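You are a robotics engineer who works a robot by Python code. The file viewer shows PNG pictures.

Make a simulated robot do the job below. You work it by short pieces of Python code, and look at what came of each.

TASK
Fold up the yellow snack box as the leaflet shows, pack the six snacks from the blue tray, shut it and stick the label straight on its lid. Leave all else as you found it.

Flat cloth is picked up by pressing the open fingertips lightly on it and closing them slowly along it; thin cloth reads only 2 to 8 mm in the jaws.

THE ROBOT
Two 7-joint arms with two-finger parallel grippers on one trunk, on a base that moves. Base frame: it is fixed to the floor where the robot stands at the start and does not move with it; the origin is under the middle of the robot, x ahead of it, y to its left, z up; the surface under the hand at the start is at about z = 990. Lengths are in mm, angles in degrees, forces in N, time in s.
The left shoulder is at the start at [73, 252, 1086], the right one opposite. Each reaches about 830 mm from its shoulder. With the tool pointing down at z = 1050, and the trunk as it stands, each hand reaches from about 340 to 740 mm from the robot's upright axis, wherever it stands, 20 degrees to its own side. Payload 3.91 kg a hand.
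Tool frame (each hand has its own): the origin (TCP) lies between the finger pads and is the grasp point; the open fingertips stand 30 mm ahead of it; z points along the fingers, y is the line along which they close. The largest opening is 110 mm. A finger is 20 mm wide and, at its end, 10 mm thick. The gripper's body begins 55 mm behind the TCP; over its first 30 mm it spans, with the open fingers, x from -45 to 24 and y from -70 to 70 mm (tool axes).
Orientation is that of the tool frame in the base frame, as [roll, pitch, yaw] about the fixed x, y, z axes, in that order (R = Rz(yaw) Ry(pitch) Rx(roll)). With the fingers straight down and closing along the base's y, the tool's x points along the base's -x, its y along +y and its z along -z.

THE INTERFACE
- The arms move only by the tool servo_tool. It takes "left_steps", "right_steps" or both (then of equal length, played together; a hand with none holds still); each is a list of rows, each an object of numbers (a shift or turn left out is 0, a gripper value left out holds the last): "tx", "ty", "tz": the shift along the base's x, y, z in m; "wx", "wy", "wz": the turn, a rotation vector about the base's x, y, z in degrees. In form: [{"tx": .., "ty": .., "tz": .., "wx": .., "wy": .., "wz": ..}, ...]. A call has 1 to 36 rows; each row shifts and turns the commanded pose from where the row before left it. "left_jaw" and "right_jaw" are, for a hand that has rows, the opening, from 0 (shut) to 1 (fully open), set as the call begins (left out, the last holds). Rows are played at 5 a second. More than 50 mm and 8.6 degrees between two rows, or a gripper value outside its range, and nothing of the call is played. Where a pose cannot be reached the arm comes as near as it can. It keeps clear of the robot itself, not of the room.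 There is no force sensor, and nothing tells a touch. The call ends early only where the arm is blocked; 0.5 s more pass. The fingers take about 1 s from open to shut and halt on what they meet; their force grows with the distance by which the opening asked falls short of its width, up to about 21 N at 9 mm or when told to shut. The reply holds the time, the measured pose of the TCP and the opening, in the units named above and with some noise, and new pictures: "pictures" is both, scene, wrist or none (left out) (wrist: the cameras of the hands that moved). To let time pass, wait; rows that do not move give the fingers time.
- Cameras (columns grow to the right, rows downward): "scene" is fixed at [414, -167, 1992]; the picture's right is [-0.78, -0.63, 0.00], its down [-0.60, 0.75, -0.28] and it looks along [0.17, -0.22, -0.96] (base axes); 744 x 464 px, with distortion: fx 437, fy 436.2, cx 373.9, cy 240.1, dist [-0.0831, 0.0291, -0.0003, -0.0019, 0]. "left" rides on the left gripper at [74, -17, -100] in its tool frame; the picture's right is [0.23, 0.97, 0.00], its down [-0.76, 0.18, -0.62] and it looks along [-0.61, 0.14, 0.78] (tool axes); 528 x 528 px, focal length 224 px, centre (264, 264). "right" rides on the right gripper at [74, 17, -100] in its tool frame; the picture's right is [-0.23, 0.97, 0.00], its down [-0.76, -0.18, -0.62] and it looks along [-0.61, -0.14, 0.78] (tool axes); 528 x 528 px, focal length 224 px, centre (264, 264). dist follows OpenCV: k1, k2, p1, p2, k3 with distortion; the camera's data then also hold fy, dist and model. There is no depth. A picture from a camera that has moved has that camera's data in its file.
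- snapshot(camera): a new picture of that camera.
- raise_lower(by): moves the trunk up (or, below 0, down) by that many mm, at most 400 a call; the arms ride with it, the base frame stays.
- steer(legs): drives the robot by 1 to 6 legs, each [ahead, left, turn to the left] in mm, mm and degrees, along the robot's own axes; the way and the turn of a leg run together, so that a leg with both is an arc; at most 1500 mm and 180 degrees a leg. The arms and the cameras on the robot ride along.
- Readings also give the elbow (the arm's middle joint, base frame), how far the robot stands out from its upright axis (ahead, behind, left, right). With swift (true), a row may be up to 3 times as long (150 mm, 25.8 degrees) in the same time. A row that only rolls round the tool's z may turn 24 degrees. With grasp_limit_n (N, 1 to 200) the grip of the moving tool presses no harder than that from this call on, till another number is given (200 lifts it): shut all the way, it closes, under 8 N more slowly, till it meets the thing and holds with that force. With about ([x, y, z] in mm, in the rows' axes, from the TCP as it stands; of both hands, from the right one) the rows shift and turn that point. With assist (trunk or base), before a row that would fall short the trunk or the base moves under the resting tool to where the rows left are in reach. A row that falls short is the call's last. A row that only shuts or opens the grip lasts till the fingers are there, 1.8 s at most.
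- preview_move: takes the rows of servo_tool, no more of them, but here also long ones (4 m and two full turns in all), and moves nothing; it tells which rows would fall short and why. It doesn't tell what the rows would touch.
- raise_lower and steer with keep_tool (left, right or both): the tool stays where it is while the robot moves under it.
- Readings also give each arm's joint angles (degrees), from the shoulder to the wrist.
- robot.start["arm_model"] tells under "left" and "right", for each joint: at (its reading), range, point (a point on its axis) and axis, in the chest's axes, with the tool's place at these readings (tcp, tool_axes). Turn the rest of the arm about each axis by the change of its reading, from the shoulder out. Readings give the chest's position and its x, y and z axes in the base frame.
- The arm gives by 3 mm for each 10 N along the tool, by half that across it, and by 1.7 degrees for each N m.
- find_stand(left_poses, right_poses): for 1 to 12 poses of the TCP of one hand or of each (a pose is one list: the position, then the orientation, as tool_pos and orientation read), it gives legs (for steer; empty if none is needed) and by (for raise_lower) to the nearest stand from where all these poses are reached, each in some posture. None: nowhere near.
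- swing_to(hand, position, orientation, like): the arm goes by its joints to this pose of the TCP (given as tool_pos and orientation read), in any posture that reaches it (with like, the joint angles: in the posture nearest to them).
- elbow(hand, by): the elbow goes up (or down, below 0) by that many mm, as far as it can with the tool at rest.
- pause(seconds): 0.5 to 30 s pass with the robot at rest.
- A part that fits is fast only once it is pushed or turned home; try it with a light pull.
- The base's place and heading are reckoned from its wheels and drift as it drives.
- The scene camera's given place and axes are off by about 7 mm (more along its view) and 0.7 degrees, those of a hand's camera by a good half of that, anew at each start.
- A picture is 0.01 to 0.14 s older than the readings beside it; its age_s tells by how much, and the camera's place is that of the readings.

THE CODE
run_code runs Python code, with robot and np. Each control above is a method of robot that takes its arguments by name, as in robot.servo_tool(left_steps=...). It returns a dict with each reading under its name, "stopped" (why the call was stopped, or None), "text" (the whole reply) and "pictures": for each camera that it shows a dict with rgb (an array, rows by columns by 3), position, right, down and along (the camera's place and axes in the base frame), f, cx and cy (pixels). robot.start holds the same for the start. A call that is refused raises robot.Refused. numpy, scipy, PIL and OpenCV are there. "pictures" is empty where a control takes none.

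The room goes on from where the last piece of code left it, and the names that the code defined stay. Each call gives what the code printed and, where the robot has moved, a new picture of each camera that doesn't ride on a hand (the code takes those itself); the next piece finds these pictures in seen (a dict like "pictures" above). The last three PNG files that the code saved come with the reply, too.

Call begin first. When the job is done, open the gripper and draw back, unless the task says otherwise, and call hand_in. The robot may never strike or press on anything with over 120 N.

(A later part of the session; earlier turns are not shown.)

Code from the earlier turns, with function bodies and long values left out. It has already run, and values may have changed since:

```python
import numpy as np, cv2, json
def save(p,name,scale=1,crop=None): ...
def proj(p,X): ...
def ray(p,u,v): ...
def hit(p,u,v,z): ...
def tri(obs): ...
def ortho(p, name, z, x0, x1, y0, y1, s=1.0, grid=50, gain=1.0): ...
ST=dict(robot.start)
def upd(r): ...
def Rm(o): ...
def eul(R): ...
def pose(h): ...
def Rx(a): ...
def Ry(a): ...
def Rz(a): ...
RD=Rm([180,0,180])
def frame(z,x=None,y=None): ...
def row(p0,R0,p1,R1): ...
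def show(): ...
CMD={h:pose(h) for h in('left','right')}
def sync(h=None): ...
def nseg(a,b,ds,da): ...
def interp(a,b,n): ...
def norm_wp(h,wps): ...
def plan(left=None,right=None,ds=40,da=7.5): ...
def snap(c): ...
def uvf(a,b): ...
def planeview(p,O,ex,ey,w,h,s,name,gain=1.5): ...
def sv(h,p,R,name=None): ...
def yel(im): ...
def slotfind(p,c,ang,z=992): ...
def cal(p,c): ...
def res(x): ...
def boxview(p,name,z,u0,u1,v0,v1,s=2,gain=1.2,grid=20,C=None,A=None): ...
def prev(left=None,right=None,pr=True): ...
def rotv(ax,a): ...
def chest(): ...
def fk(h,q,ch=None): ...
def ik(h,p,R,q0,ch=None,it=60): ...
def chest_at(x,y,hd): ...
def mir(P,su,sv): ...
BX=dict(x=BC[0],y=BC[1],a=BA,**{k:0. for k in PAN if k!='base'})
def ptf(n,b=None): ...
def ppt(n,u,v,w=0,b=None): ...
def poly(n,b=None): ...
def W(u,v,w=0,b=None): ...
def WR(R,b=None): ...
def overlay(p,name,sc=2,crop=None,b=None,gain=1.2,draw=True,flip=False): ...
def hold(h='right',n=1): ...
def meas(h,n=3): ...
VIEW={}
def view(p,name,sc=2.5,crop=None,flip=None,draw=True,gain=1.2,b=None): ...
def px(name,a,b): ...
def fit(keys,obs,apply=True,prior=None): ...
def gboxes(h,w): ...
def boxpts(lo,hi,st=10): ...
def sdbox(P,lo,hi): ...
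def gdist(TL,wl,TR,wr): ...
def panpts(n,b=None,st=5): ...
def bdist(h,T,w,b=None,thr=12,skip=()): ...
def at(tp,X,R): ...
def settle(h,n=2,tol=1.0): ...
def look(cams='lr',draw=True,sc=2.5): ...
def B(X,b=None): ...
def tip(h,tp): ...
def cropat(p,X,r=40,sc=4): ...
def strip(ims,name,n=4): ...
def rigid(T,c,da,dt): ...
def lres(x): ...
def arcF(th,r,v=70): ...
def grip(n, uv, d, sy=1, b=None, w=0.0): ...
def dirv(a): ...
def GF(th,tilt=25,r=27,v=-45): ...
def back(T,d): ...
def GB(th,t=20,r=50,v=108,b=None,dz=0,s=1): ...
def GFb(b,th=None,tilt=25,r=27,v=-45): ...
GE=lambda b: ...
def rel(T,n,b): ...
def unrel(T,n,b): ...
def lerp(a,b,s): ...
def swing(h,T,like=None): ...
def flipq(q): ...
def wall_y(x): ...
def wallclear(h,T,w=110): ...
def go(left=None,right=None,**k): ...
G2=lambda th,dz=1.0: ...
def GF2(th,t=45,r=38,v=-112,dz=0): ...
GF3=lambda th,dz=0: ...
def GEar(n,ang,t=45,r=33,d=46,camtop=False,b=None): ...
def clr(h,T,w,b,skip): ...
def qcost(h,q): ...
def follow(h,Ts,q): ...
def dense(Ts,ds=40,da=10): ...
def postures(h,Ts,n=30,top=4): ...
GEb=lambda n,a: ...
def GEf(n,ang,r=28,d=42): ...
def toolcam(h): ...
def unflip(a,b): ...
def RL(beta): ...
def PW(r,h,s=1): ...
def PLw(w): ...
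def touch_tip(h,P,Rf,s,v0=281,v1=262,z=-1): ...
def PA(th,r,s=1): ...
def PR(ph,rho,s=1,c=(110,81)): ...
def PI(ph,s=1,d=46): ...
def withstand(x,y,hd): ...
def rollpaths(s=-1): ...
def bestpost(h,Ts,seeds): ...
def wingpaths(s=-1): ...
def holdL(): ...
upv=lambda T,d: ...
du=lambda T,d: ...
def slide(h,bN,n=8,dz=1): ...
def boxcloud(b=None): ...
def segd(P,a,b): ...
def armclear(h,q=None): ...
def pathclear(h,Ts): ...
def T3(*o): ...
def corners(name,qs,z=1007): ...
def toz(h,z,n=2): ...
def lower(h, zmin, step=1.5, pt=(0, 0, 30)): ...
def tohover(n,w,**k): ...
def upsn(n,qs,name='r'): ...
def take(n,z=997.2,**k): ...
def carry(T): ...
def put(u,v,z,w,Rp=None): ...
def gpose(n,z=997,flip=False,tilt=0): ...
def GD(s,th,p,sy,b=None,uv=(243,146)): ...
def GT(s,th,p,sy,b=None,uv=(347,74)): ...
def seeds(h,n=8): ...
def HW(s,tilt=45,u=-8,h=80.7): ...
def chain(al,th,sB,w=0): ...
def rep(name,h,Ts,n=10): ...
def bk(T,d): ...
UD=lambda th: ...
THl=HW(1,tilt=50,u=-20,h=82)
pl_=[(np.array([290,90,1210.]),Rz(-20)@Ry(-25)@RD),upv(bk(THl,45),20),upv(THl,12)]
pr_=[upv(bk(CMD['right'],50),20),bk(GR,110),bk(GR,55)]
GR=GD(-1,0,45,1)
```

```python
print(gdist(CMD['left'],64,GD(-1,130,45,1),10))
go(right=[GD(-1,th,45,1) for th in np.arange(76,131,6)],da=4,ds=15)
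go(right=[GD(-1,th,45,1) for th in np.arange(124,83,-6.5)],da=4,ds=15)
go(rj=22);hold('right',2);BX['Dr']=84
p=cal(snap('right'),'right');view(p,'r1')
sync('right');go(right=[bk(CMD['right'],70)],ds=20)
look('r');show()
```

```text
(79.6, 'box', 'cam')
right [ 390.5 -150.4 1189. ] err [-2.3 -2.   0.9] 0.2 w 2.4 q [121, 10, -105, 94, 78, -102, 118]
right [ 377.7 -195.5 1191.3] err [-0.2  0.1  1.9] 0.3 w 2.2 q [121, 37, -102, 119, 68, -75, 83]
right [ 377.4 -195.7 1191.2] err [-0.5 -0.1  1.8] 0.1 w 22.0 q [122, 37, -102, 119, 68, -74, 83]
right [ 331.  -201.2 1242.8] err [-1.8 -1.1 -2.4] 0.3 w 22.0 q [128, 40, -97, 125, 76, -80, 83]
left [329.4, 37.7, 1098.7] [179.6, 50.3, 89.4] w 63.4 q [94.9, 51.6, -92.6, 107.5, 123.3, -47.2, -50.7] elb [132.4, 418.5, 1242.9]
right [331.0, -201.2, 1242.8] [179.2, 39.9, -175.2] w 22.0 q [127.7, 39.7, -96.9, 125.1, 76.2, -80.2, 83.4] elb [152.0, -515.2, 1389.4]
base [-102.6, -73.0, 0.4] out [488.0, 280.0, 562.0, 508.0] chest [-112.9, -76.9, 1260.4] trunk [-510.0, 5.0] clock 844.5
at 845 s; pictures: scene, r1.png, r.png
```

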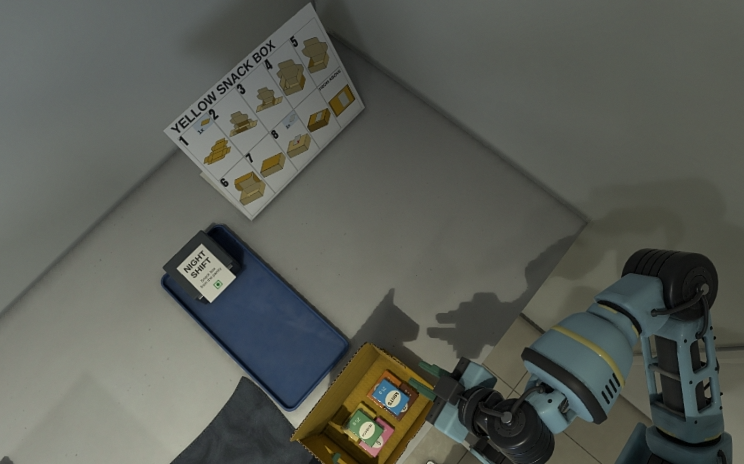

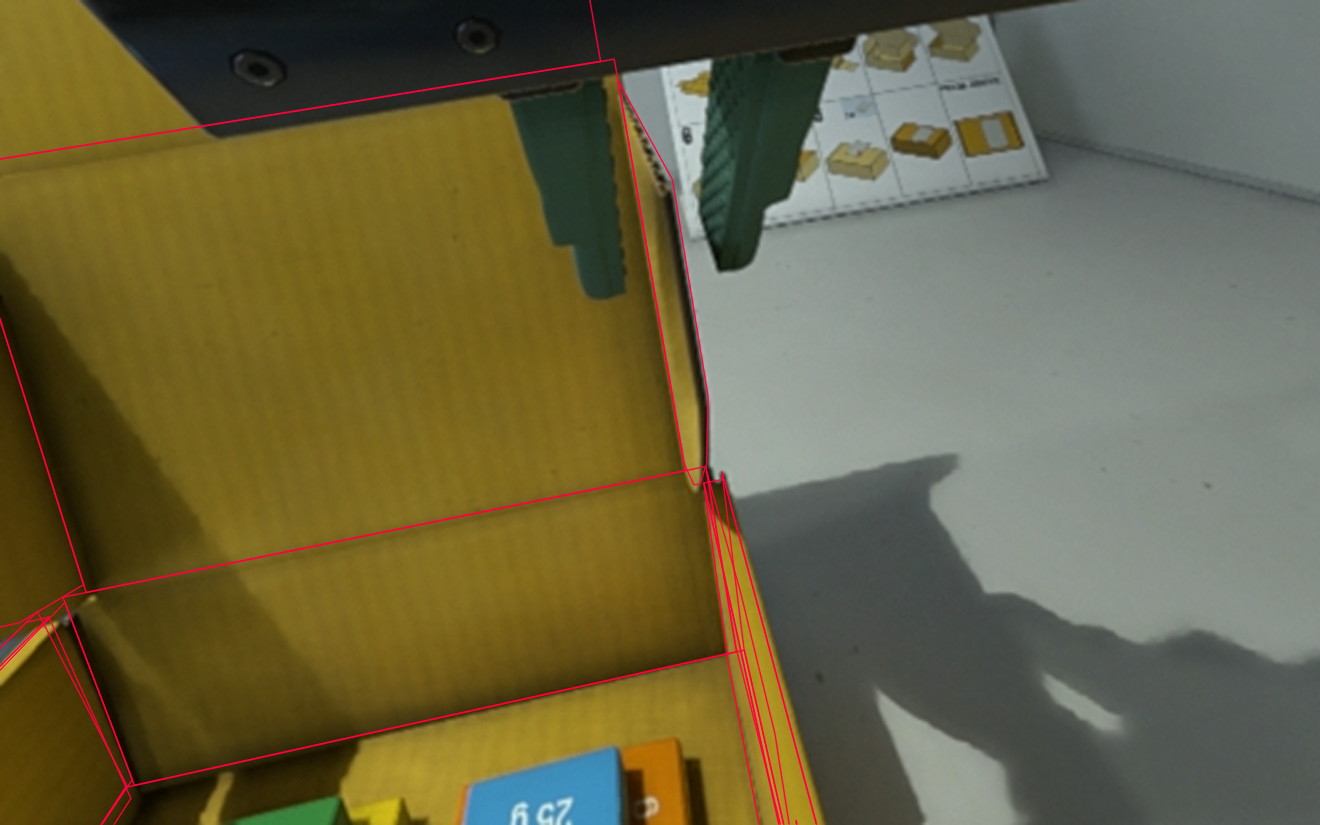

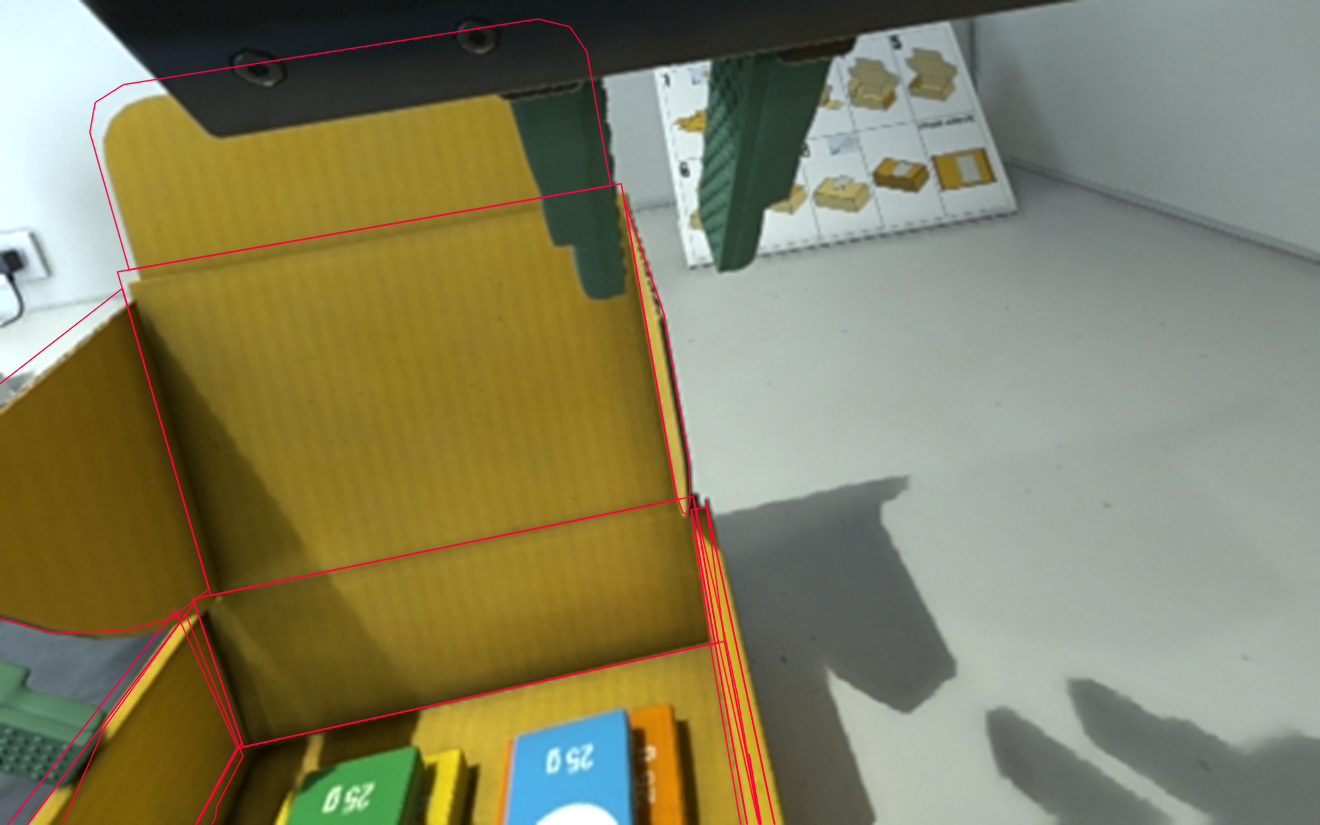

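```python
VT=[VIEW['r']]
fit(['x','dz','lid','y'],[('r','lid',(299,102.5,1.3),(131,284)),('r','lid',(299,-102.5,1.3),(625,193)),('r','lid',(153,102.5,1.3),(219,598)),('r','lid',(153,-102.5,1.3),(686,503)),('r','base',(73,104.5,1.3),(245,750)),('r','base',(73,-104.5,1.3),(708,645))],apply=False)
BX.update(dz=1,lid=-3)
GTr=lambda th,**k:GT(-1,th,20,1,uv=(347,72),**k)
print('cam z',GTr(0)[1][2,0],[clr('right',GTr(th),3,dict(BX,T=th),('T',)) for th in(0,40,70,80,85,90)])
path=[(np.array([330,-300,1290.]),Rz(45)@Ry(-50)@RD),bk(GTr(0),110),bk(GTr(0),55)]
print(min(clr('right',T,30,BX,()) for T in dense([CMD['right']]+path,15,8)),min(wallclear('right',T) for T in path))
if prev(right=path+[GTr(th) for th in(0,20,40,60,85)]):
    go(right=path,rj=30);settle('right')
look('r');show()
```

```text
{'x': 356.5, 'dz': -2.2, 'lid': -2.8, 'y': -88.4} res [0.3, 1.7, 0.0, 0.1, 0.0, -0.8, 2.5, -0.8, -6.8, 1.7, -0.4, -0.9]
cam z -0.9346802062102771 [(38, 'f+', 'lid'), (38, 'f+', 'lid'), (25, 'F+', 'Dr'), (17, 'F+', 'Dr'), (13, 'F+', 'Dr'), (8, 'F+', 'Dr')]
(31, 'f+', 'T') 228.8151127074044
every row is in reach
right [ 454.4 -238.4 1291.4] err [-0.6  1.  -1.3] 0.2 w 30.3 q [95, 39, -65, 66, 141, -76, -56]
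right settled err [ 1.39 -1.13 -0.38] 0.34
left [329.4, 37.6, 1098.7] [179.7, 50.3, 89.4] w 63.4 q [94.9, 51.6, -92.6, 107.4, 123.3, -47.3, -50.7] elb [130.8, 417.6, 1240.3]
right [456.4, -240.5, 1292.3] [163.4, 69.5, -105.6] w 30.3 q [95.2, 38.9, -64.9, 65.7, 140.9, -77.1, -56.5] elb [185.8, -513.1, 1256.9]
base [-102.5, -73.0, 0.4] out [615.0, 280.0, 562.0, 515.0] chest [-112.9, -76.9, 1260.4] trunk [-510.0, 5.0] clock 849.1
at 849 s; pictures: scene, r.png
```

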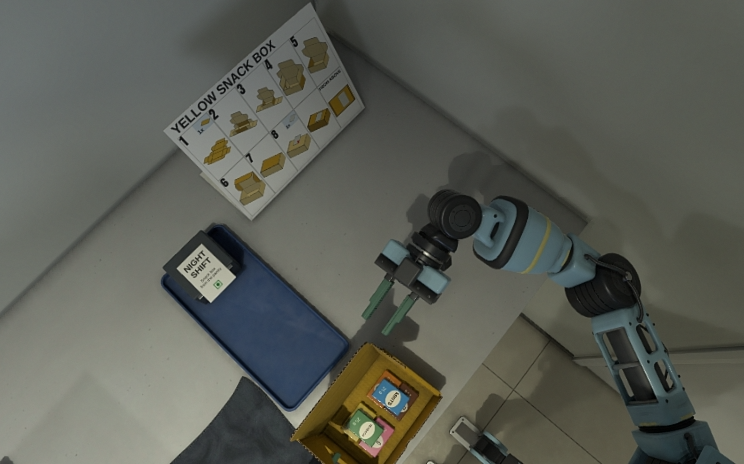

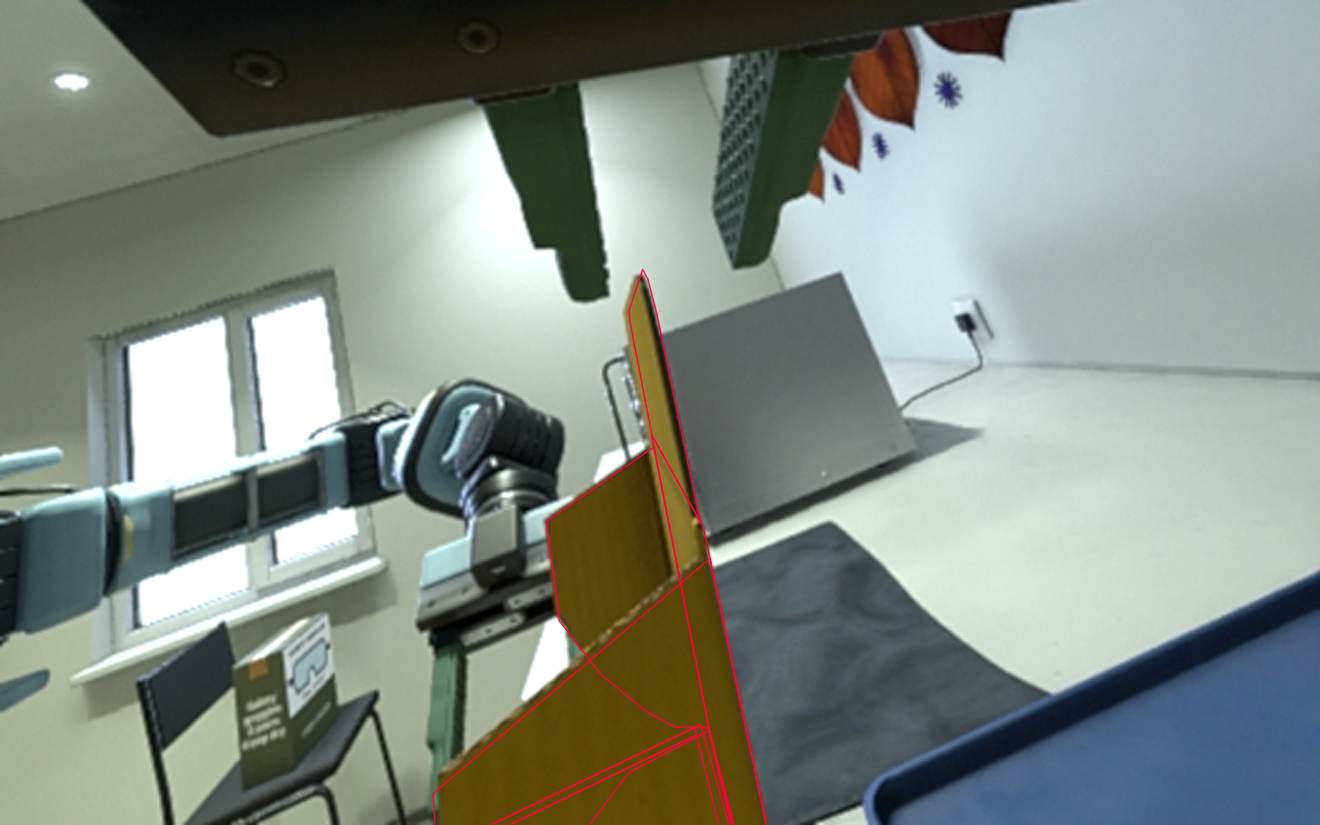

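```python
go(right=[GTr(0)],ds=12);go(rj=0);hold('right',2);print(ST['right_width'])
if ST['right_width']>1.2:
    go(right=[GTr(th) for th in np.arange(6,91,6)],da=4,ds=15);BX['T']=90
    p=cal(snap('right'),'right');view(p,'r1')
    go(right=[GTr(th) for th in np.arange(83,54,-7)],da=4,ds=15);BX['T']=55
    go(rj=24);hold('right',2)
look('rl')
```

```text
right [ 453.1 -187.9 1274.7] err [ 0.  -0.2  0.7] 0.2 w 30.3 q [93, 36, -65, 70, 138, -70, -54]
right [ 452.3 -189.8 1276.5] err [-0.8 -2.1  2.5] 0.3 w 2.1 q [93, 36, -65, 70, 138, -71, -54]
2.1
right [ 389.1 -190.3 1220.8] err [-0.  -2.6 -1.2] 0.7 w 2.3 q [62, 50, -47, 110, 120, -31, -128]
right [ 403.4 -188.3 1255.1] err [ 0.4 -0.6  0.9] 0.5 w 2.3 q [80, 50, -58, 102, 122, -42, -90]
right [ 403.3 -188.1 1255.5] err [ 0.3 -0.4  1.3] 0.5 w 24.1 q [80, 50, -58, 102, 122, -42, -90]
at 862 s; pictures: scene, r1.png, r.png, l.png
```

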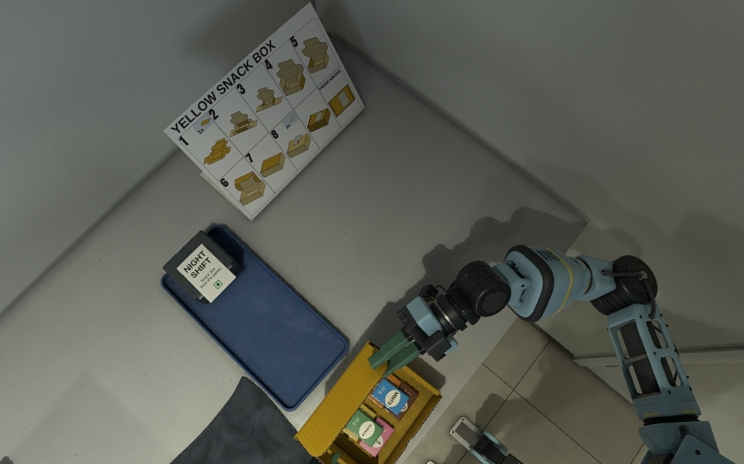

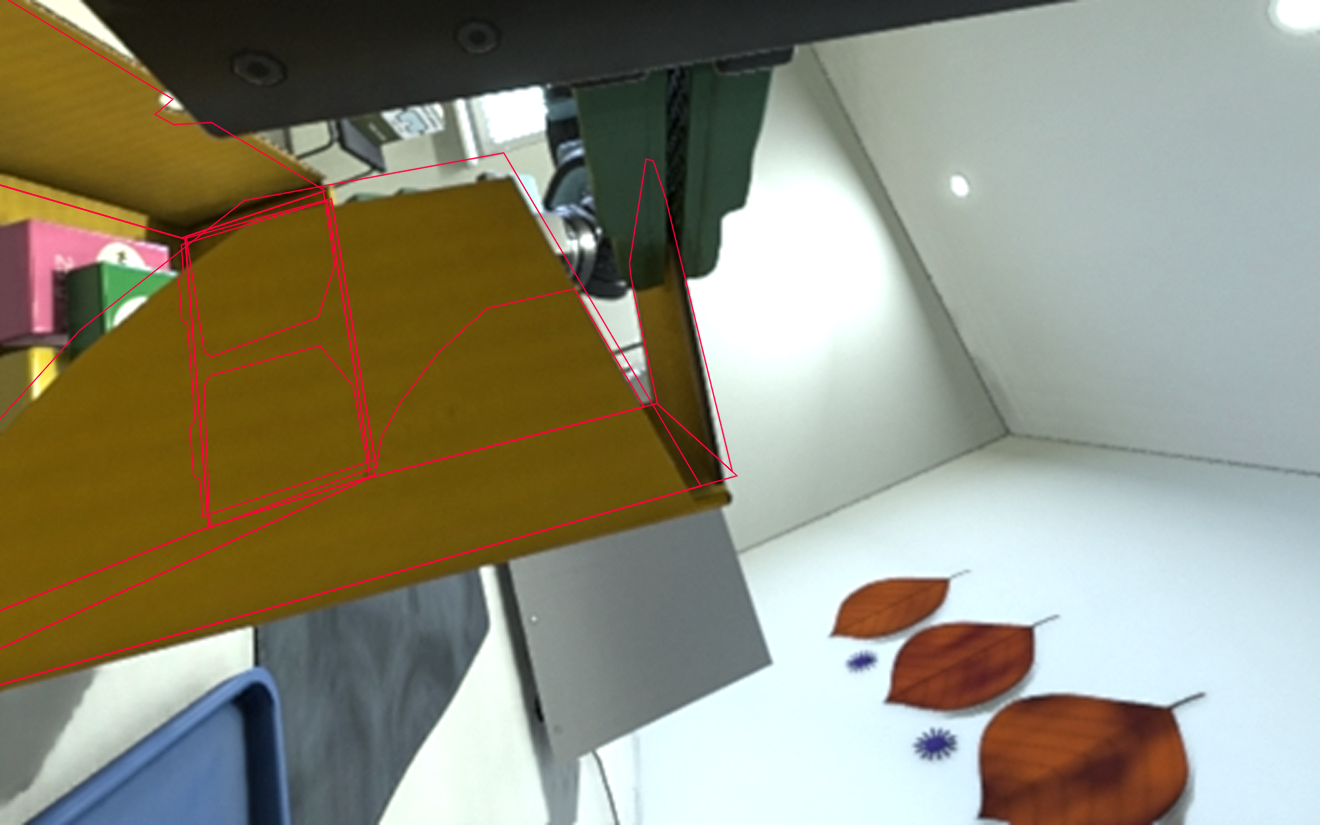

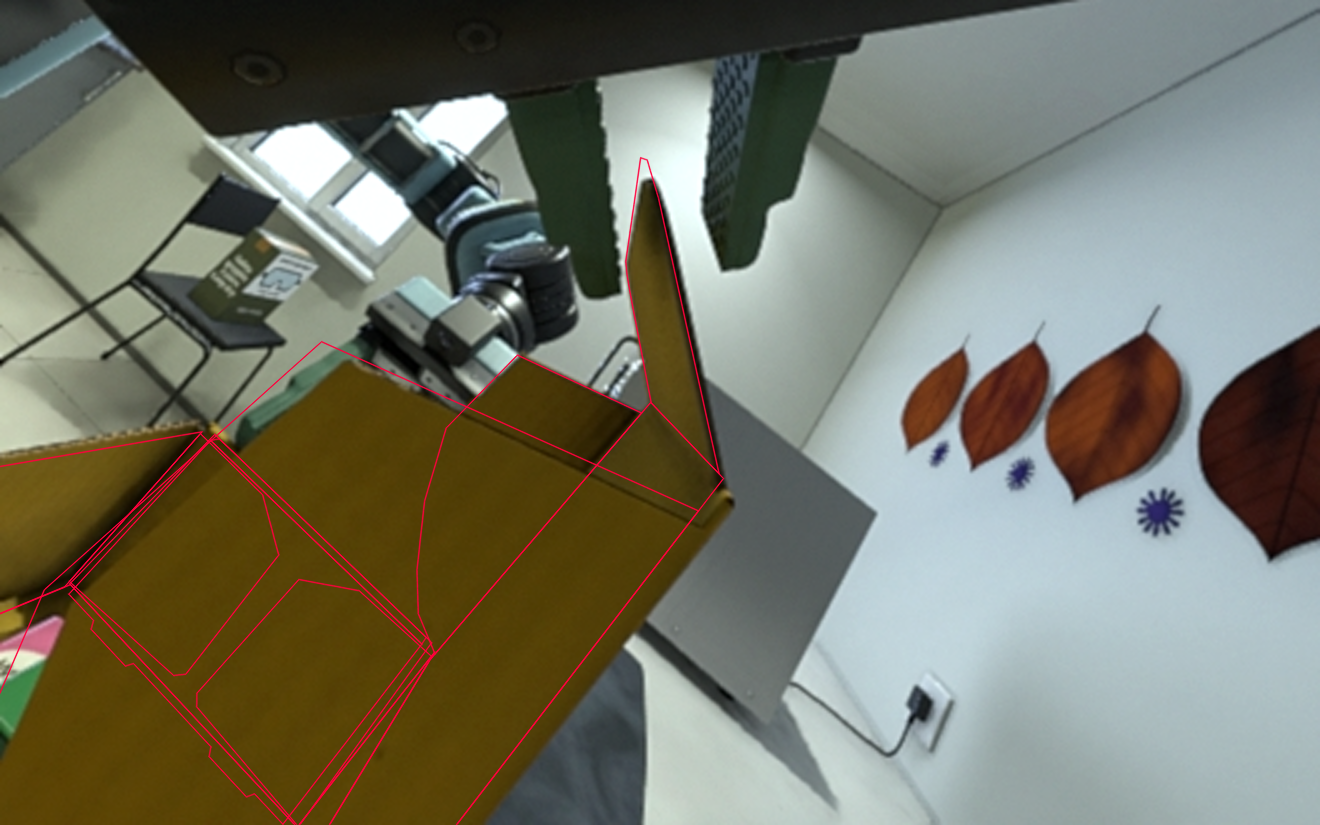

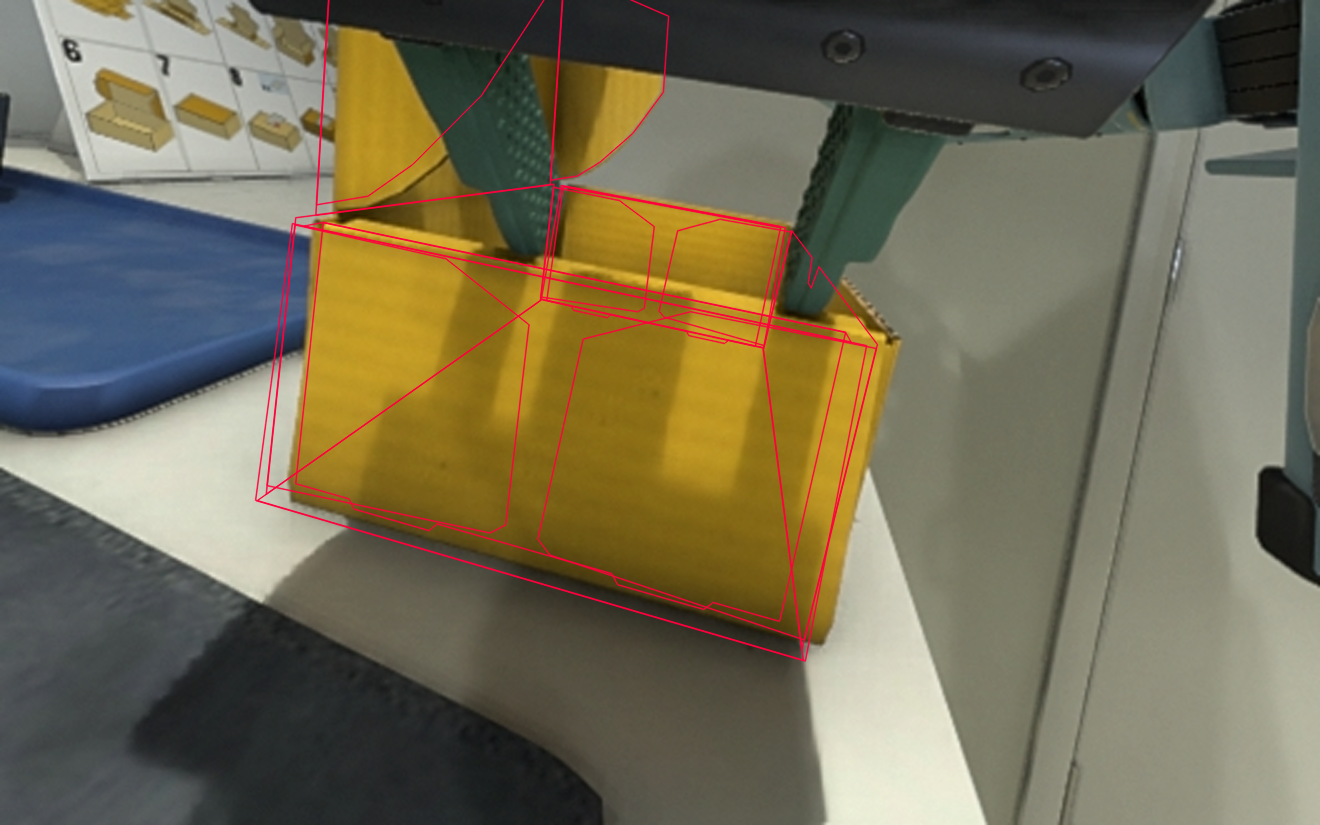

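```python
EL=52.;Rs=WR(Ry(-(90-EL))@RD);SA=50.
def sweepT(al,th,off=0.,v=0.):
    b=dict(BX,lid=180-BX['B']-al,T=th);nu=al-th+90
    if nu>=EL: return at((10,0,30),ppt('T',299+SA,v,-1.4-off,b),Rs)
    return at((-10,0,30),ppt('T',299+SA-20,v,-1.4-off,b),Rs)
def setlid(al,th): BX.update(lid=180-BX['B']-al,T=th)
sync('right');sync('left')
go(right=[bk(CMD['right'],70)],left=[upv(CMD['left'],12)],ds=20,quiet=True)
go(left=[upv(bk(CMD['left'],45),-5)],quiet=True)
al0=180-BX['B']-BX['lid'];print(al0)
T1=bk(sweepT(al0,55,30),50)
path=[(np.array([310,-250,1300.]),Rz(50)@Ry(-55)@RD),(np.array([300,-150,1320.]),Rz(15)@Ry(-45)@RD),T1]
print(min(clr('right',T,60,BX,()) for T in dense([CMD['right']]+path,15,8)))
if prev(right=path+[sweepT(al0,55)]+[sweepT(*x) for x in[(70,60),(45,66),(33,100),(20,101)]]):
    go(right=path,rj=60);settle('right')
look('rls');show()
```

```text
95.9205417870998
(40,)
every row is in reach
right [ 390.5  -89.4 1341.2] err [ 2.  -1.9 -0.5] 0.5 w 59.8 q [125, 14, -83, 90, 80, -95, 76]
right settled err [-1.07  1.4   0.21] 0.32
left [328.3, 70.6, 1128.5] [-179.9, 50.0, 89.7] w 63.4 q [98.0, 56.0, -90.6, 107.5, 127.0, -53.2, -52.4] elb [109.5, 435.6, 1257.9]
right [387.4, -86.1, 1341.9] [179.7, 38.0, 179.6] w 59.8 q [125.2, 13.8, -82.6, 90.3, 79.5, -95.1, 76.2] elb [204.7, -376.0, 1411.2]
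base [-102.6, -73.1, 0.4] out [513.0, 280.0, 579.0, 365.0] chest [-111.7, -77.5, 1259.5] trunk [-510.0, 5.0] clock 869.9
at 870 s; pictures: scene, r.png, l.png, s.png
```

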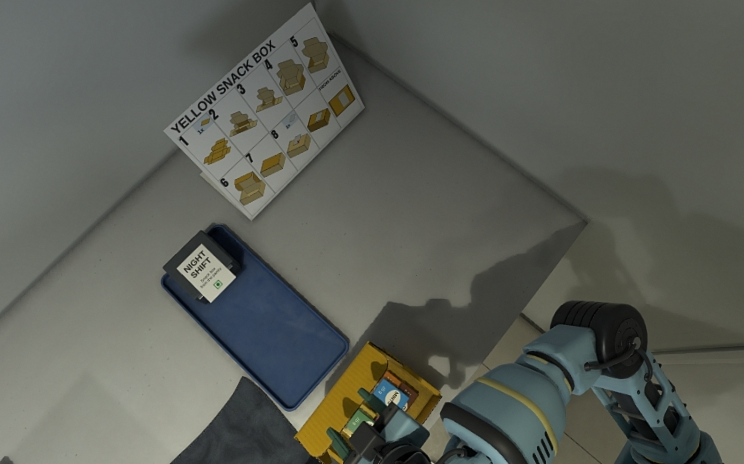

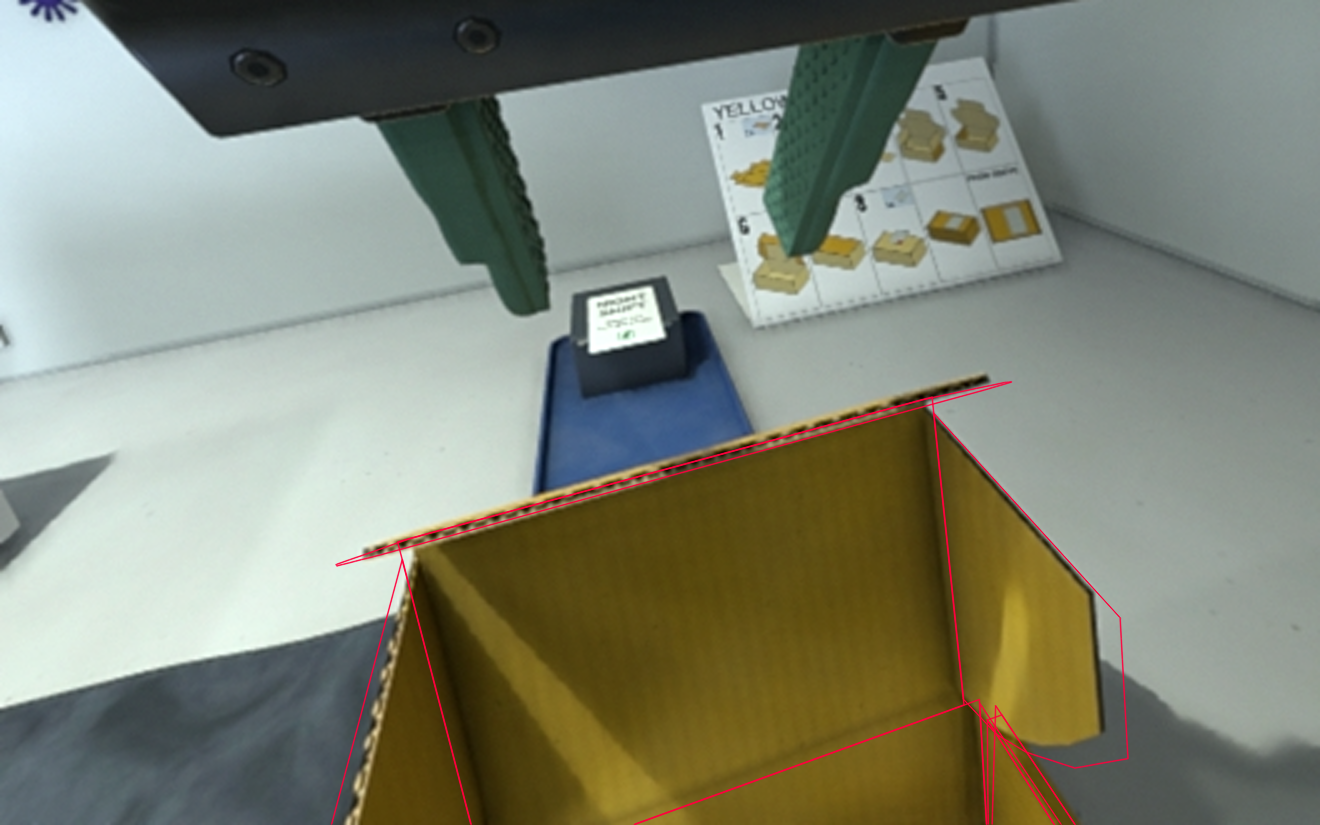

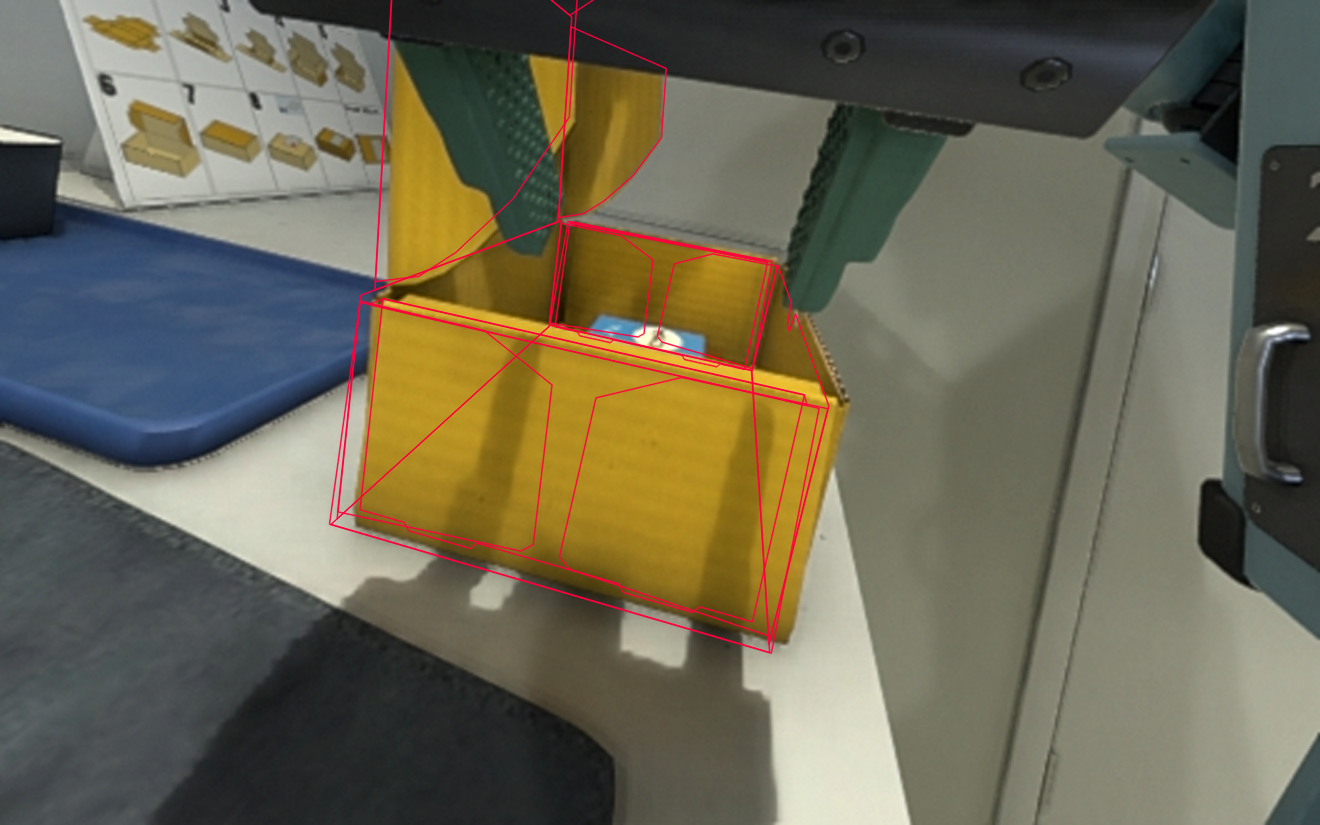

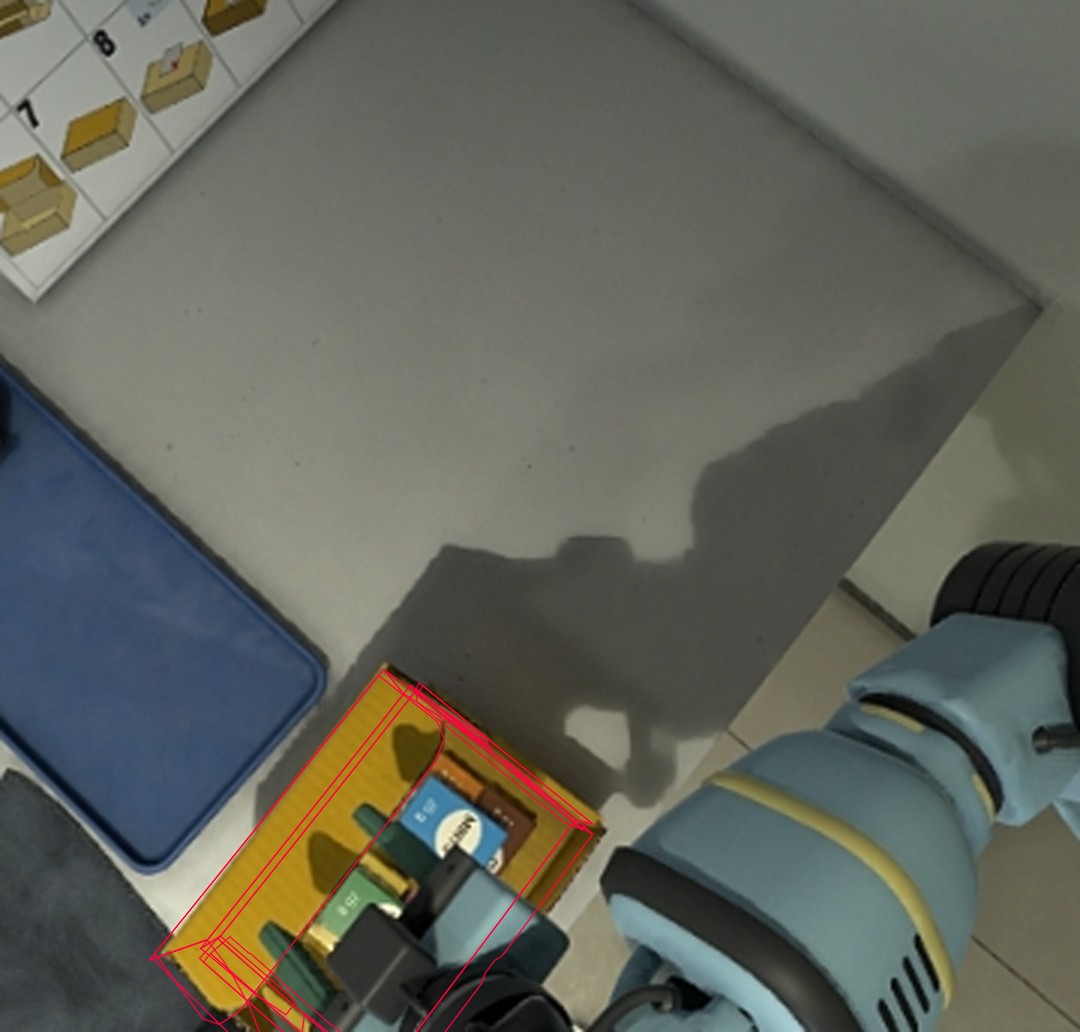

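```python
fit(['x','lid','T','Dr','dz'],[('r','Dr',(267,-172,0),(1090,593)),('r','Dr',(218,-172,0),(1103,731)),('r','lid',(299,102.5,0),(414,556)),('r','lid',(299,-102.5,0),(926,405)),('r','lid',(153,-102.5,1.3),(963,699)),('r','T',(366,93,0),(364,552)),('r','T',(366,-93,0),(988,378))],apply=False)
fit(['lid','T','Dr'],[('r','Dr',(267,-172,0),(1090,593)),('r','Dr',(218,-172,0),(1103,731)),('r','lid',(299,102.5,0),(414,556)),('r','lid',(299,-102.5,0),(926,405)),('r','lid',(153,-102.5,1.3),(963,699)),('r','T',(366,93,0),(364,552)),('r','T',(366,-93,0),(988,378))])
al0=180-BX['B']-BX['lid'];th0=BX['T'];print(al0,th0)
go(right=[sweepT(al0,th0,25),sweepT(al0,th0,10)],ds=15);settle('right')
look('r')
```

```text
{'x': 361.9, 'lid': -4.3, 'T': 55.6, 'Dr': 81.1, 'dz': -8.2} res [-0.7, -1.6, -0.1, -0.3, 0.8, 8.4, 4.7, 2.3, 4.1, -0.8, 0.6, 0.4, 2.9, -2.2]
{'lid': -6.2, 'T': 60.3, 'Dr': 86.9} res [0.6, 0.7, -1.1, -3.1, 4.1, 12.6, 2.8, 7.2, -1.1, -3.4, 6.0, 0.1, -2.5, 0.2]
99.12262335889041 60.320508340891486
right [ 409.2  -84.4 1283.4] err [-3.5  3.1 -1.6] 0.3 w 59.8 q [120, 14, -87, 92, 75, -90, 78]
right settled err [ 0.16 -0.2   0.94] 0.32
at 873 s; pictures: scene, r.png
```

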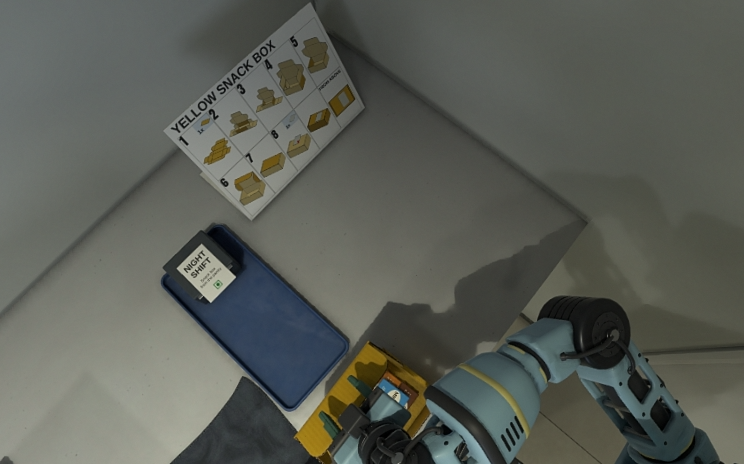

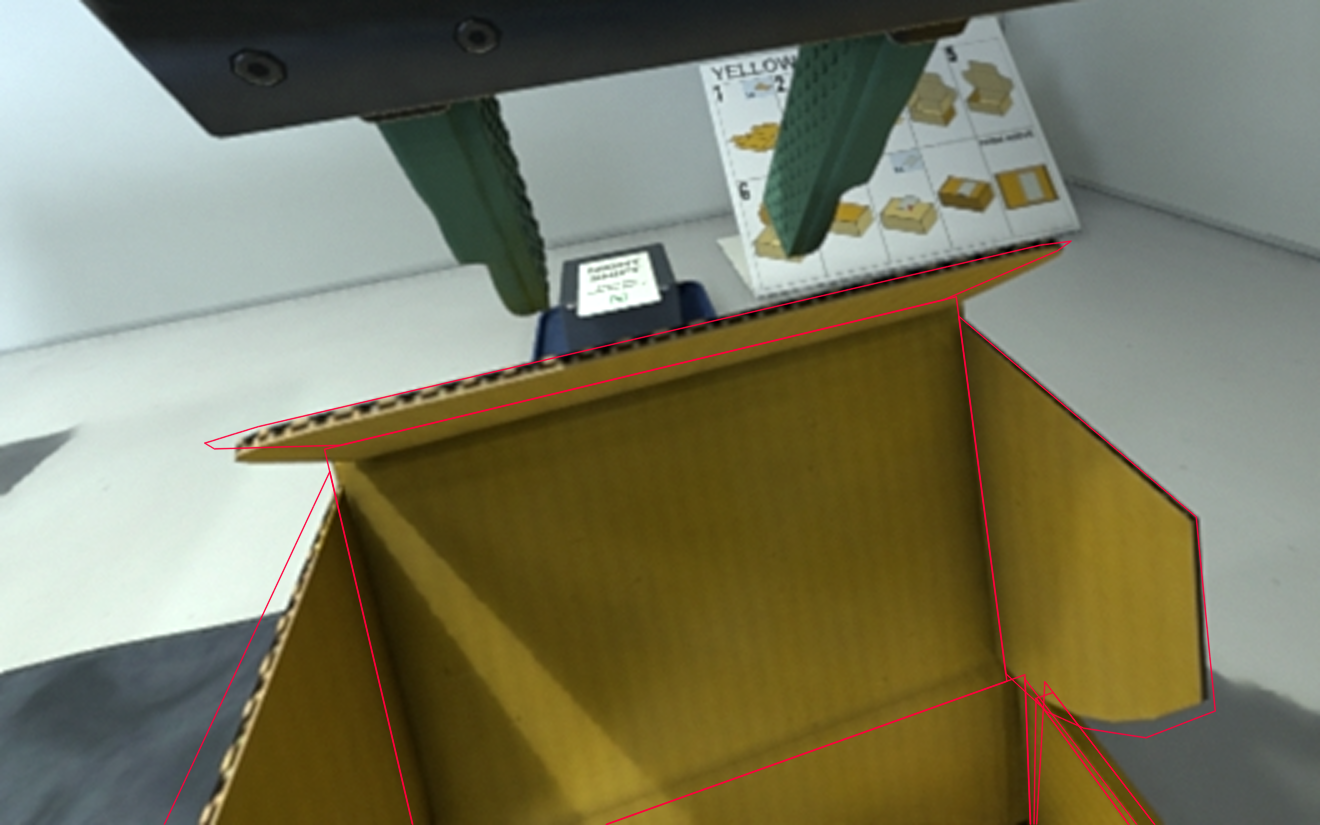

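```python
BX.update(Dl=86,Dr=86,dz=-1,x=356)
path=[sweepT(98,60,0),sweepT(96,63,0)]+[sweepT(al,th) for al,th in[(92,64),(87,64),(81,64),(75,64)]]
go(right=path,ds=8);setlid(75,62)
look('rl')
```

```text
right [ 337.4  -88.2 1252.6] err [ 0.1 -0.7  2.1] 0.3 w 59.8 q [120, 17, -87, 109, 75, -94, 92]
at 876 s; pictures: scene, r.png, l.png
```

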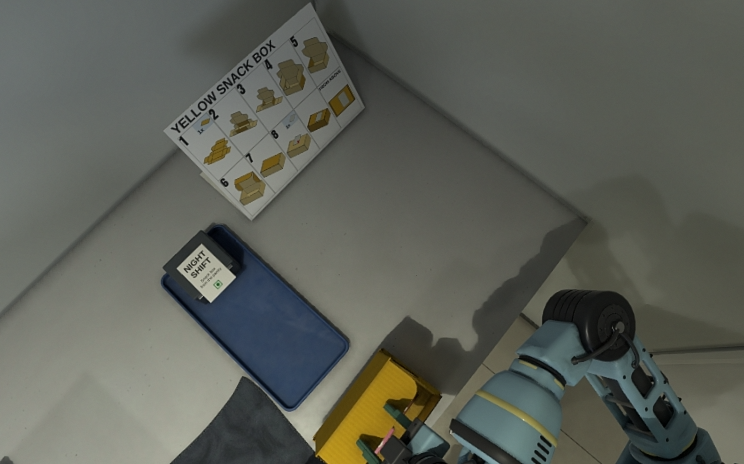

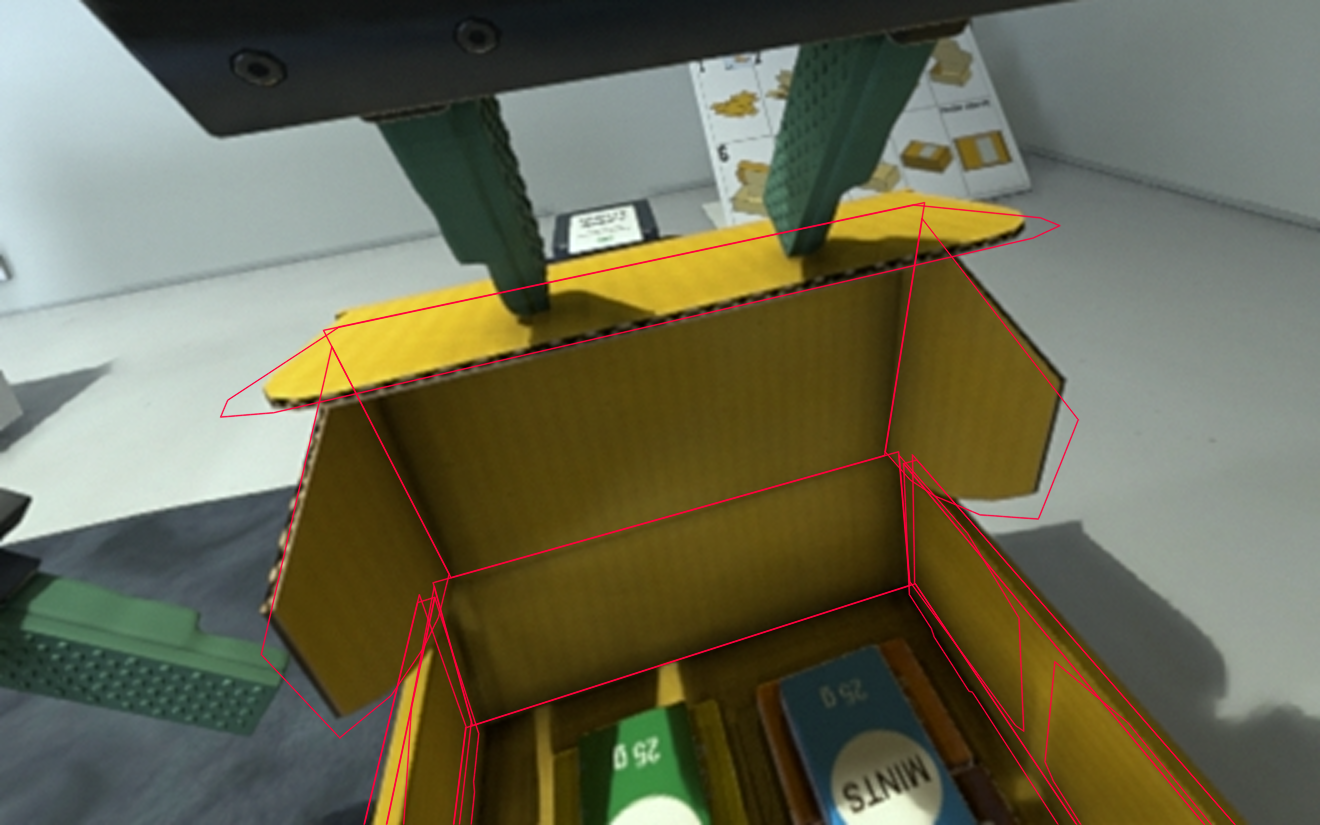

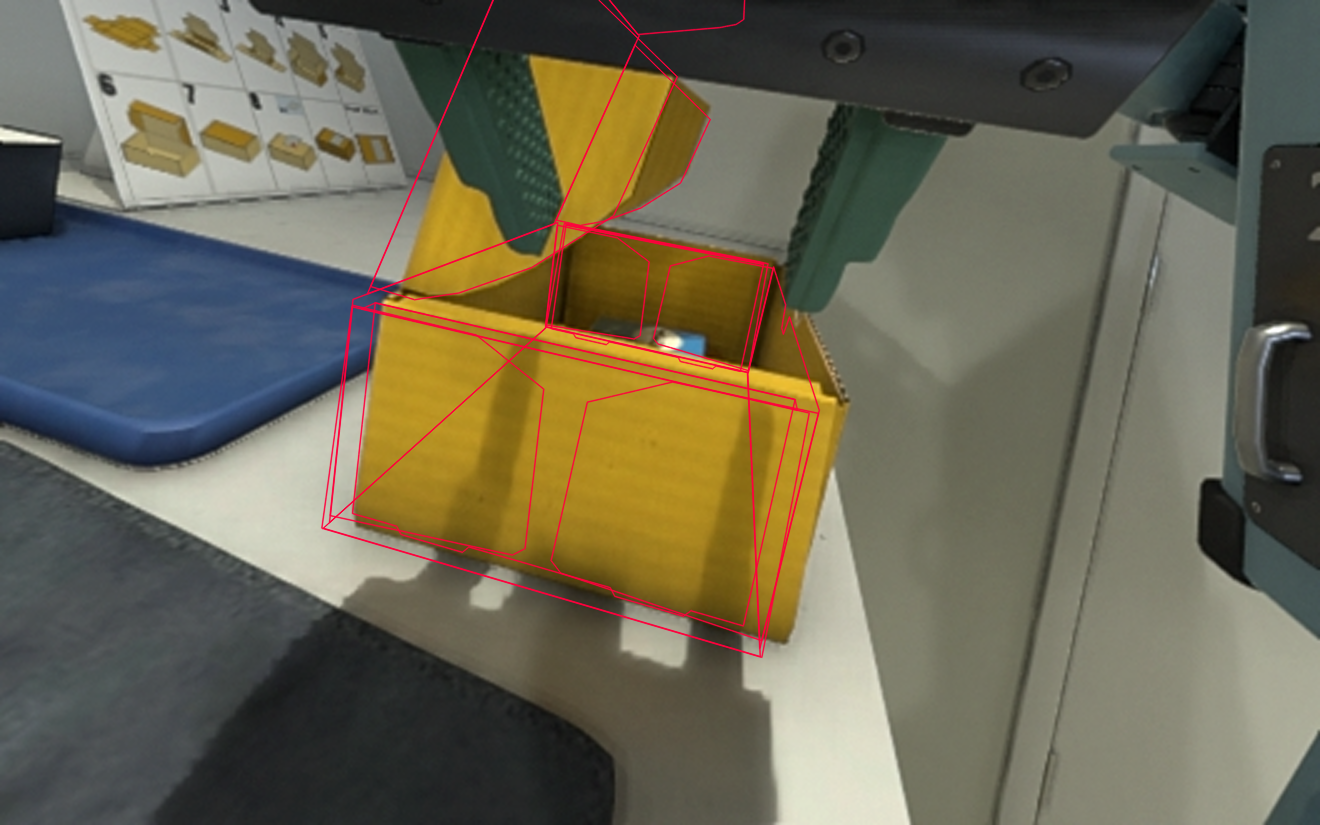

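```python
def fitlid(obs,keys=('lid','T','Dl','Dr')):
    fit(list(keys),obs);al=180-BX['B']-BX['lid']
    R_,t_=ptf('T');a_=R_.T@(tip('right',(10,0,30))-t_);b_=R_.T@(tip('right',(-10,0,30))-t_)
    print('alpha',round(al,1),'theta',round(BX['T'],1),'edge A s,w',round(a_[0]-299,1),round(a_[2],1),'edge B',round(b_[0]-299,1),round(b_[2],1),'tip',B(ppt('T',371,0,-1.3)))
fit(['x','y','a'],[('r','base',(73,104.5,1.3),(480,722)),('r','base',(73,-104.5,1.3),(905,587))],apply=False)
fitlid([('r','Dr',(267,-172,0),(1063,380)),('r','Dr',(218,-172,0),(1037,491)),('r','Dl',(267,172,0),(264,610)),('r','Dl',(218,172,0),(338,716)),('r','lid',(299,102.5,0),(335,319)),('r','lid',(299,-102.5,0),(908,191)),('r','T',(363,95,0),(266,394)),('r','T',(363,-95,0),(1025,225))],keys=('lid','T','Dl','Dr','B'))
view(VIEW['r'][0],'r')
```

```text
{'x': 356.2, 'y': -87.5, 'a': -0.0} res [-1.4, -0.1, 1.4, -0.6]
{'lid': 17.8, 'T': 68.7, 'Dl': 84.6, 'Dr': 82.0, 'B': 84.5} res [-1.5, -1.9, 0.7, 0.2, -0.1, 0.9, 0.5, 4.4, 0.4, 3.2, 0.4, -0.1, 7.2, -1.4, -0.2, 1.0]
alpha 77.7 theta 68.7 edge A s,w 59.9 -2.3 edge B 46.2 -17.0 tip [-20.13   0.   233.26]
at 876 s; pictures: r.png
```

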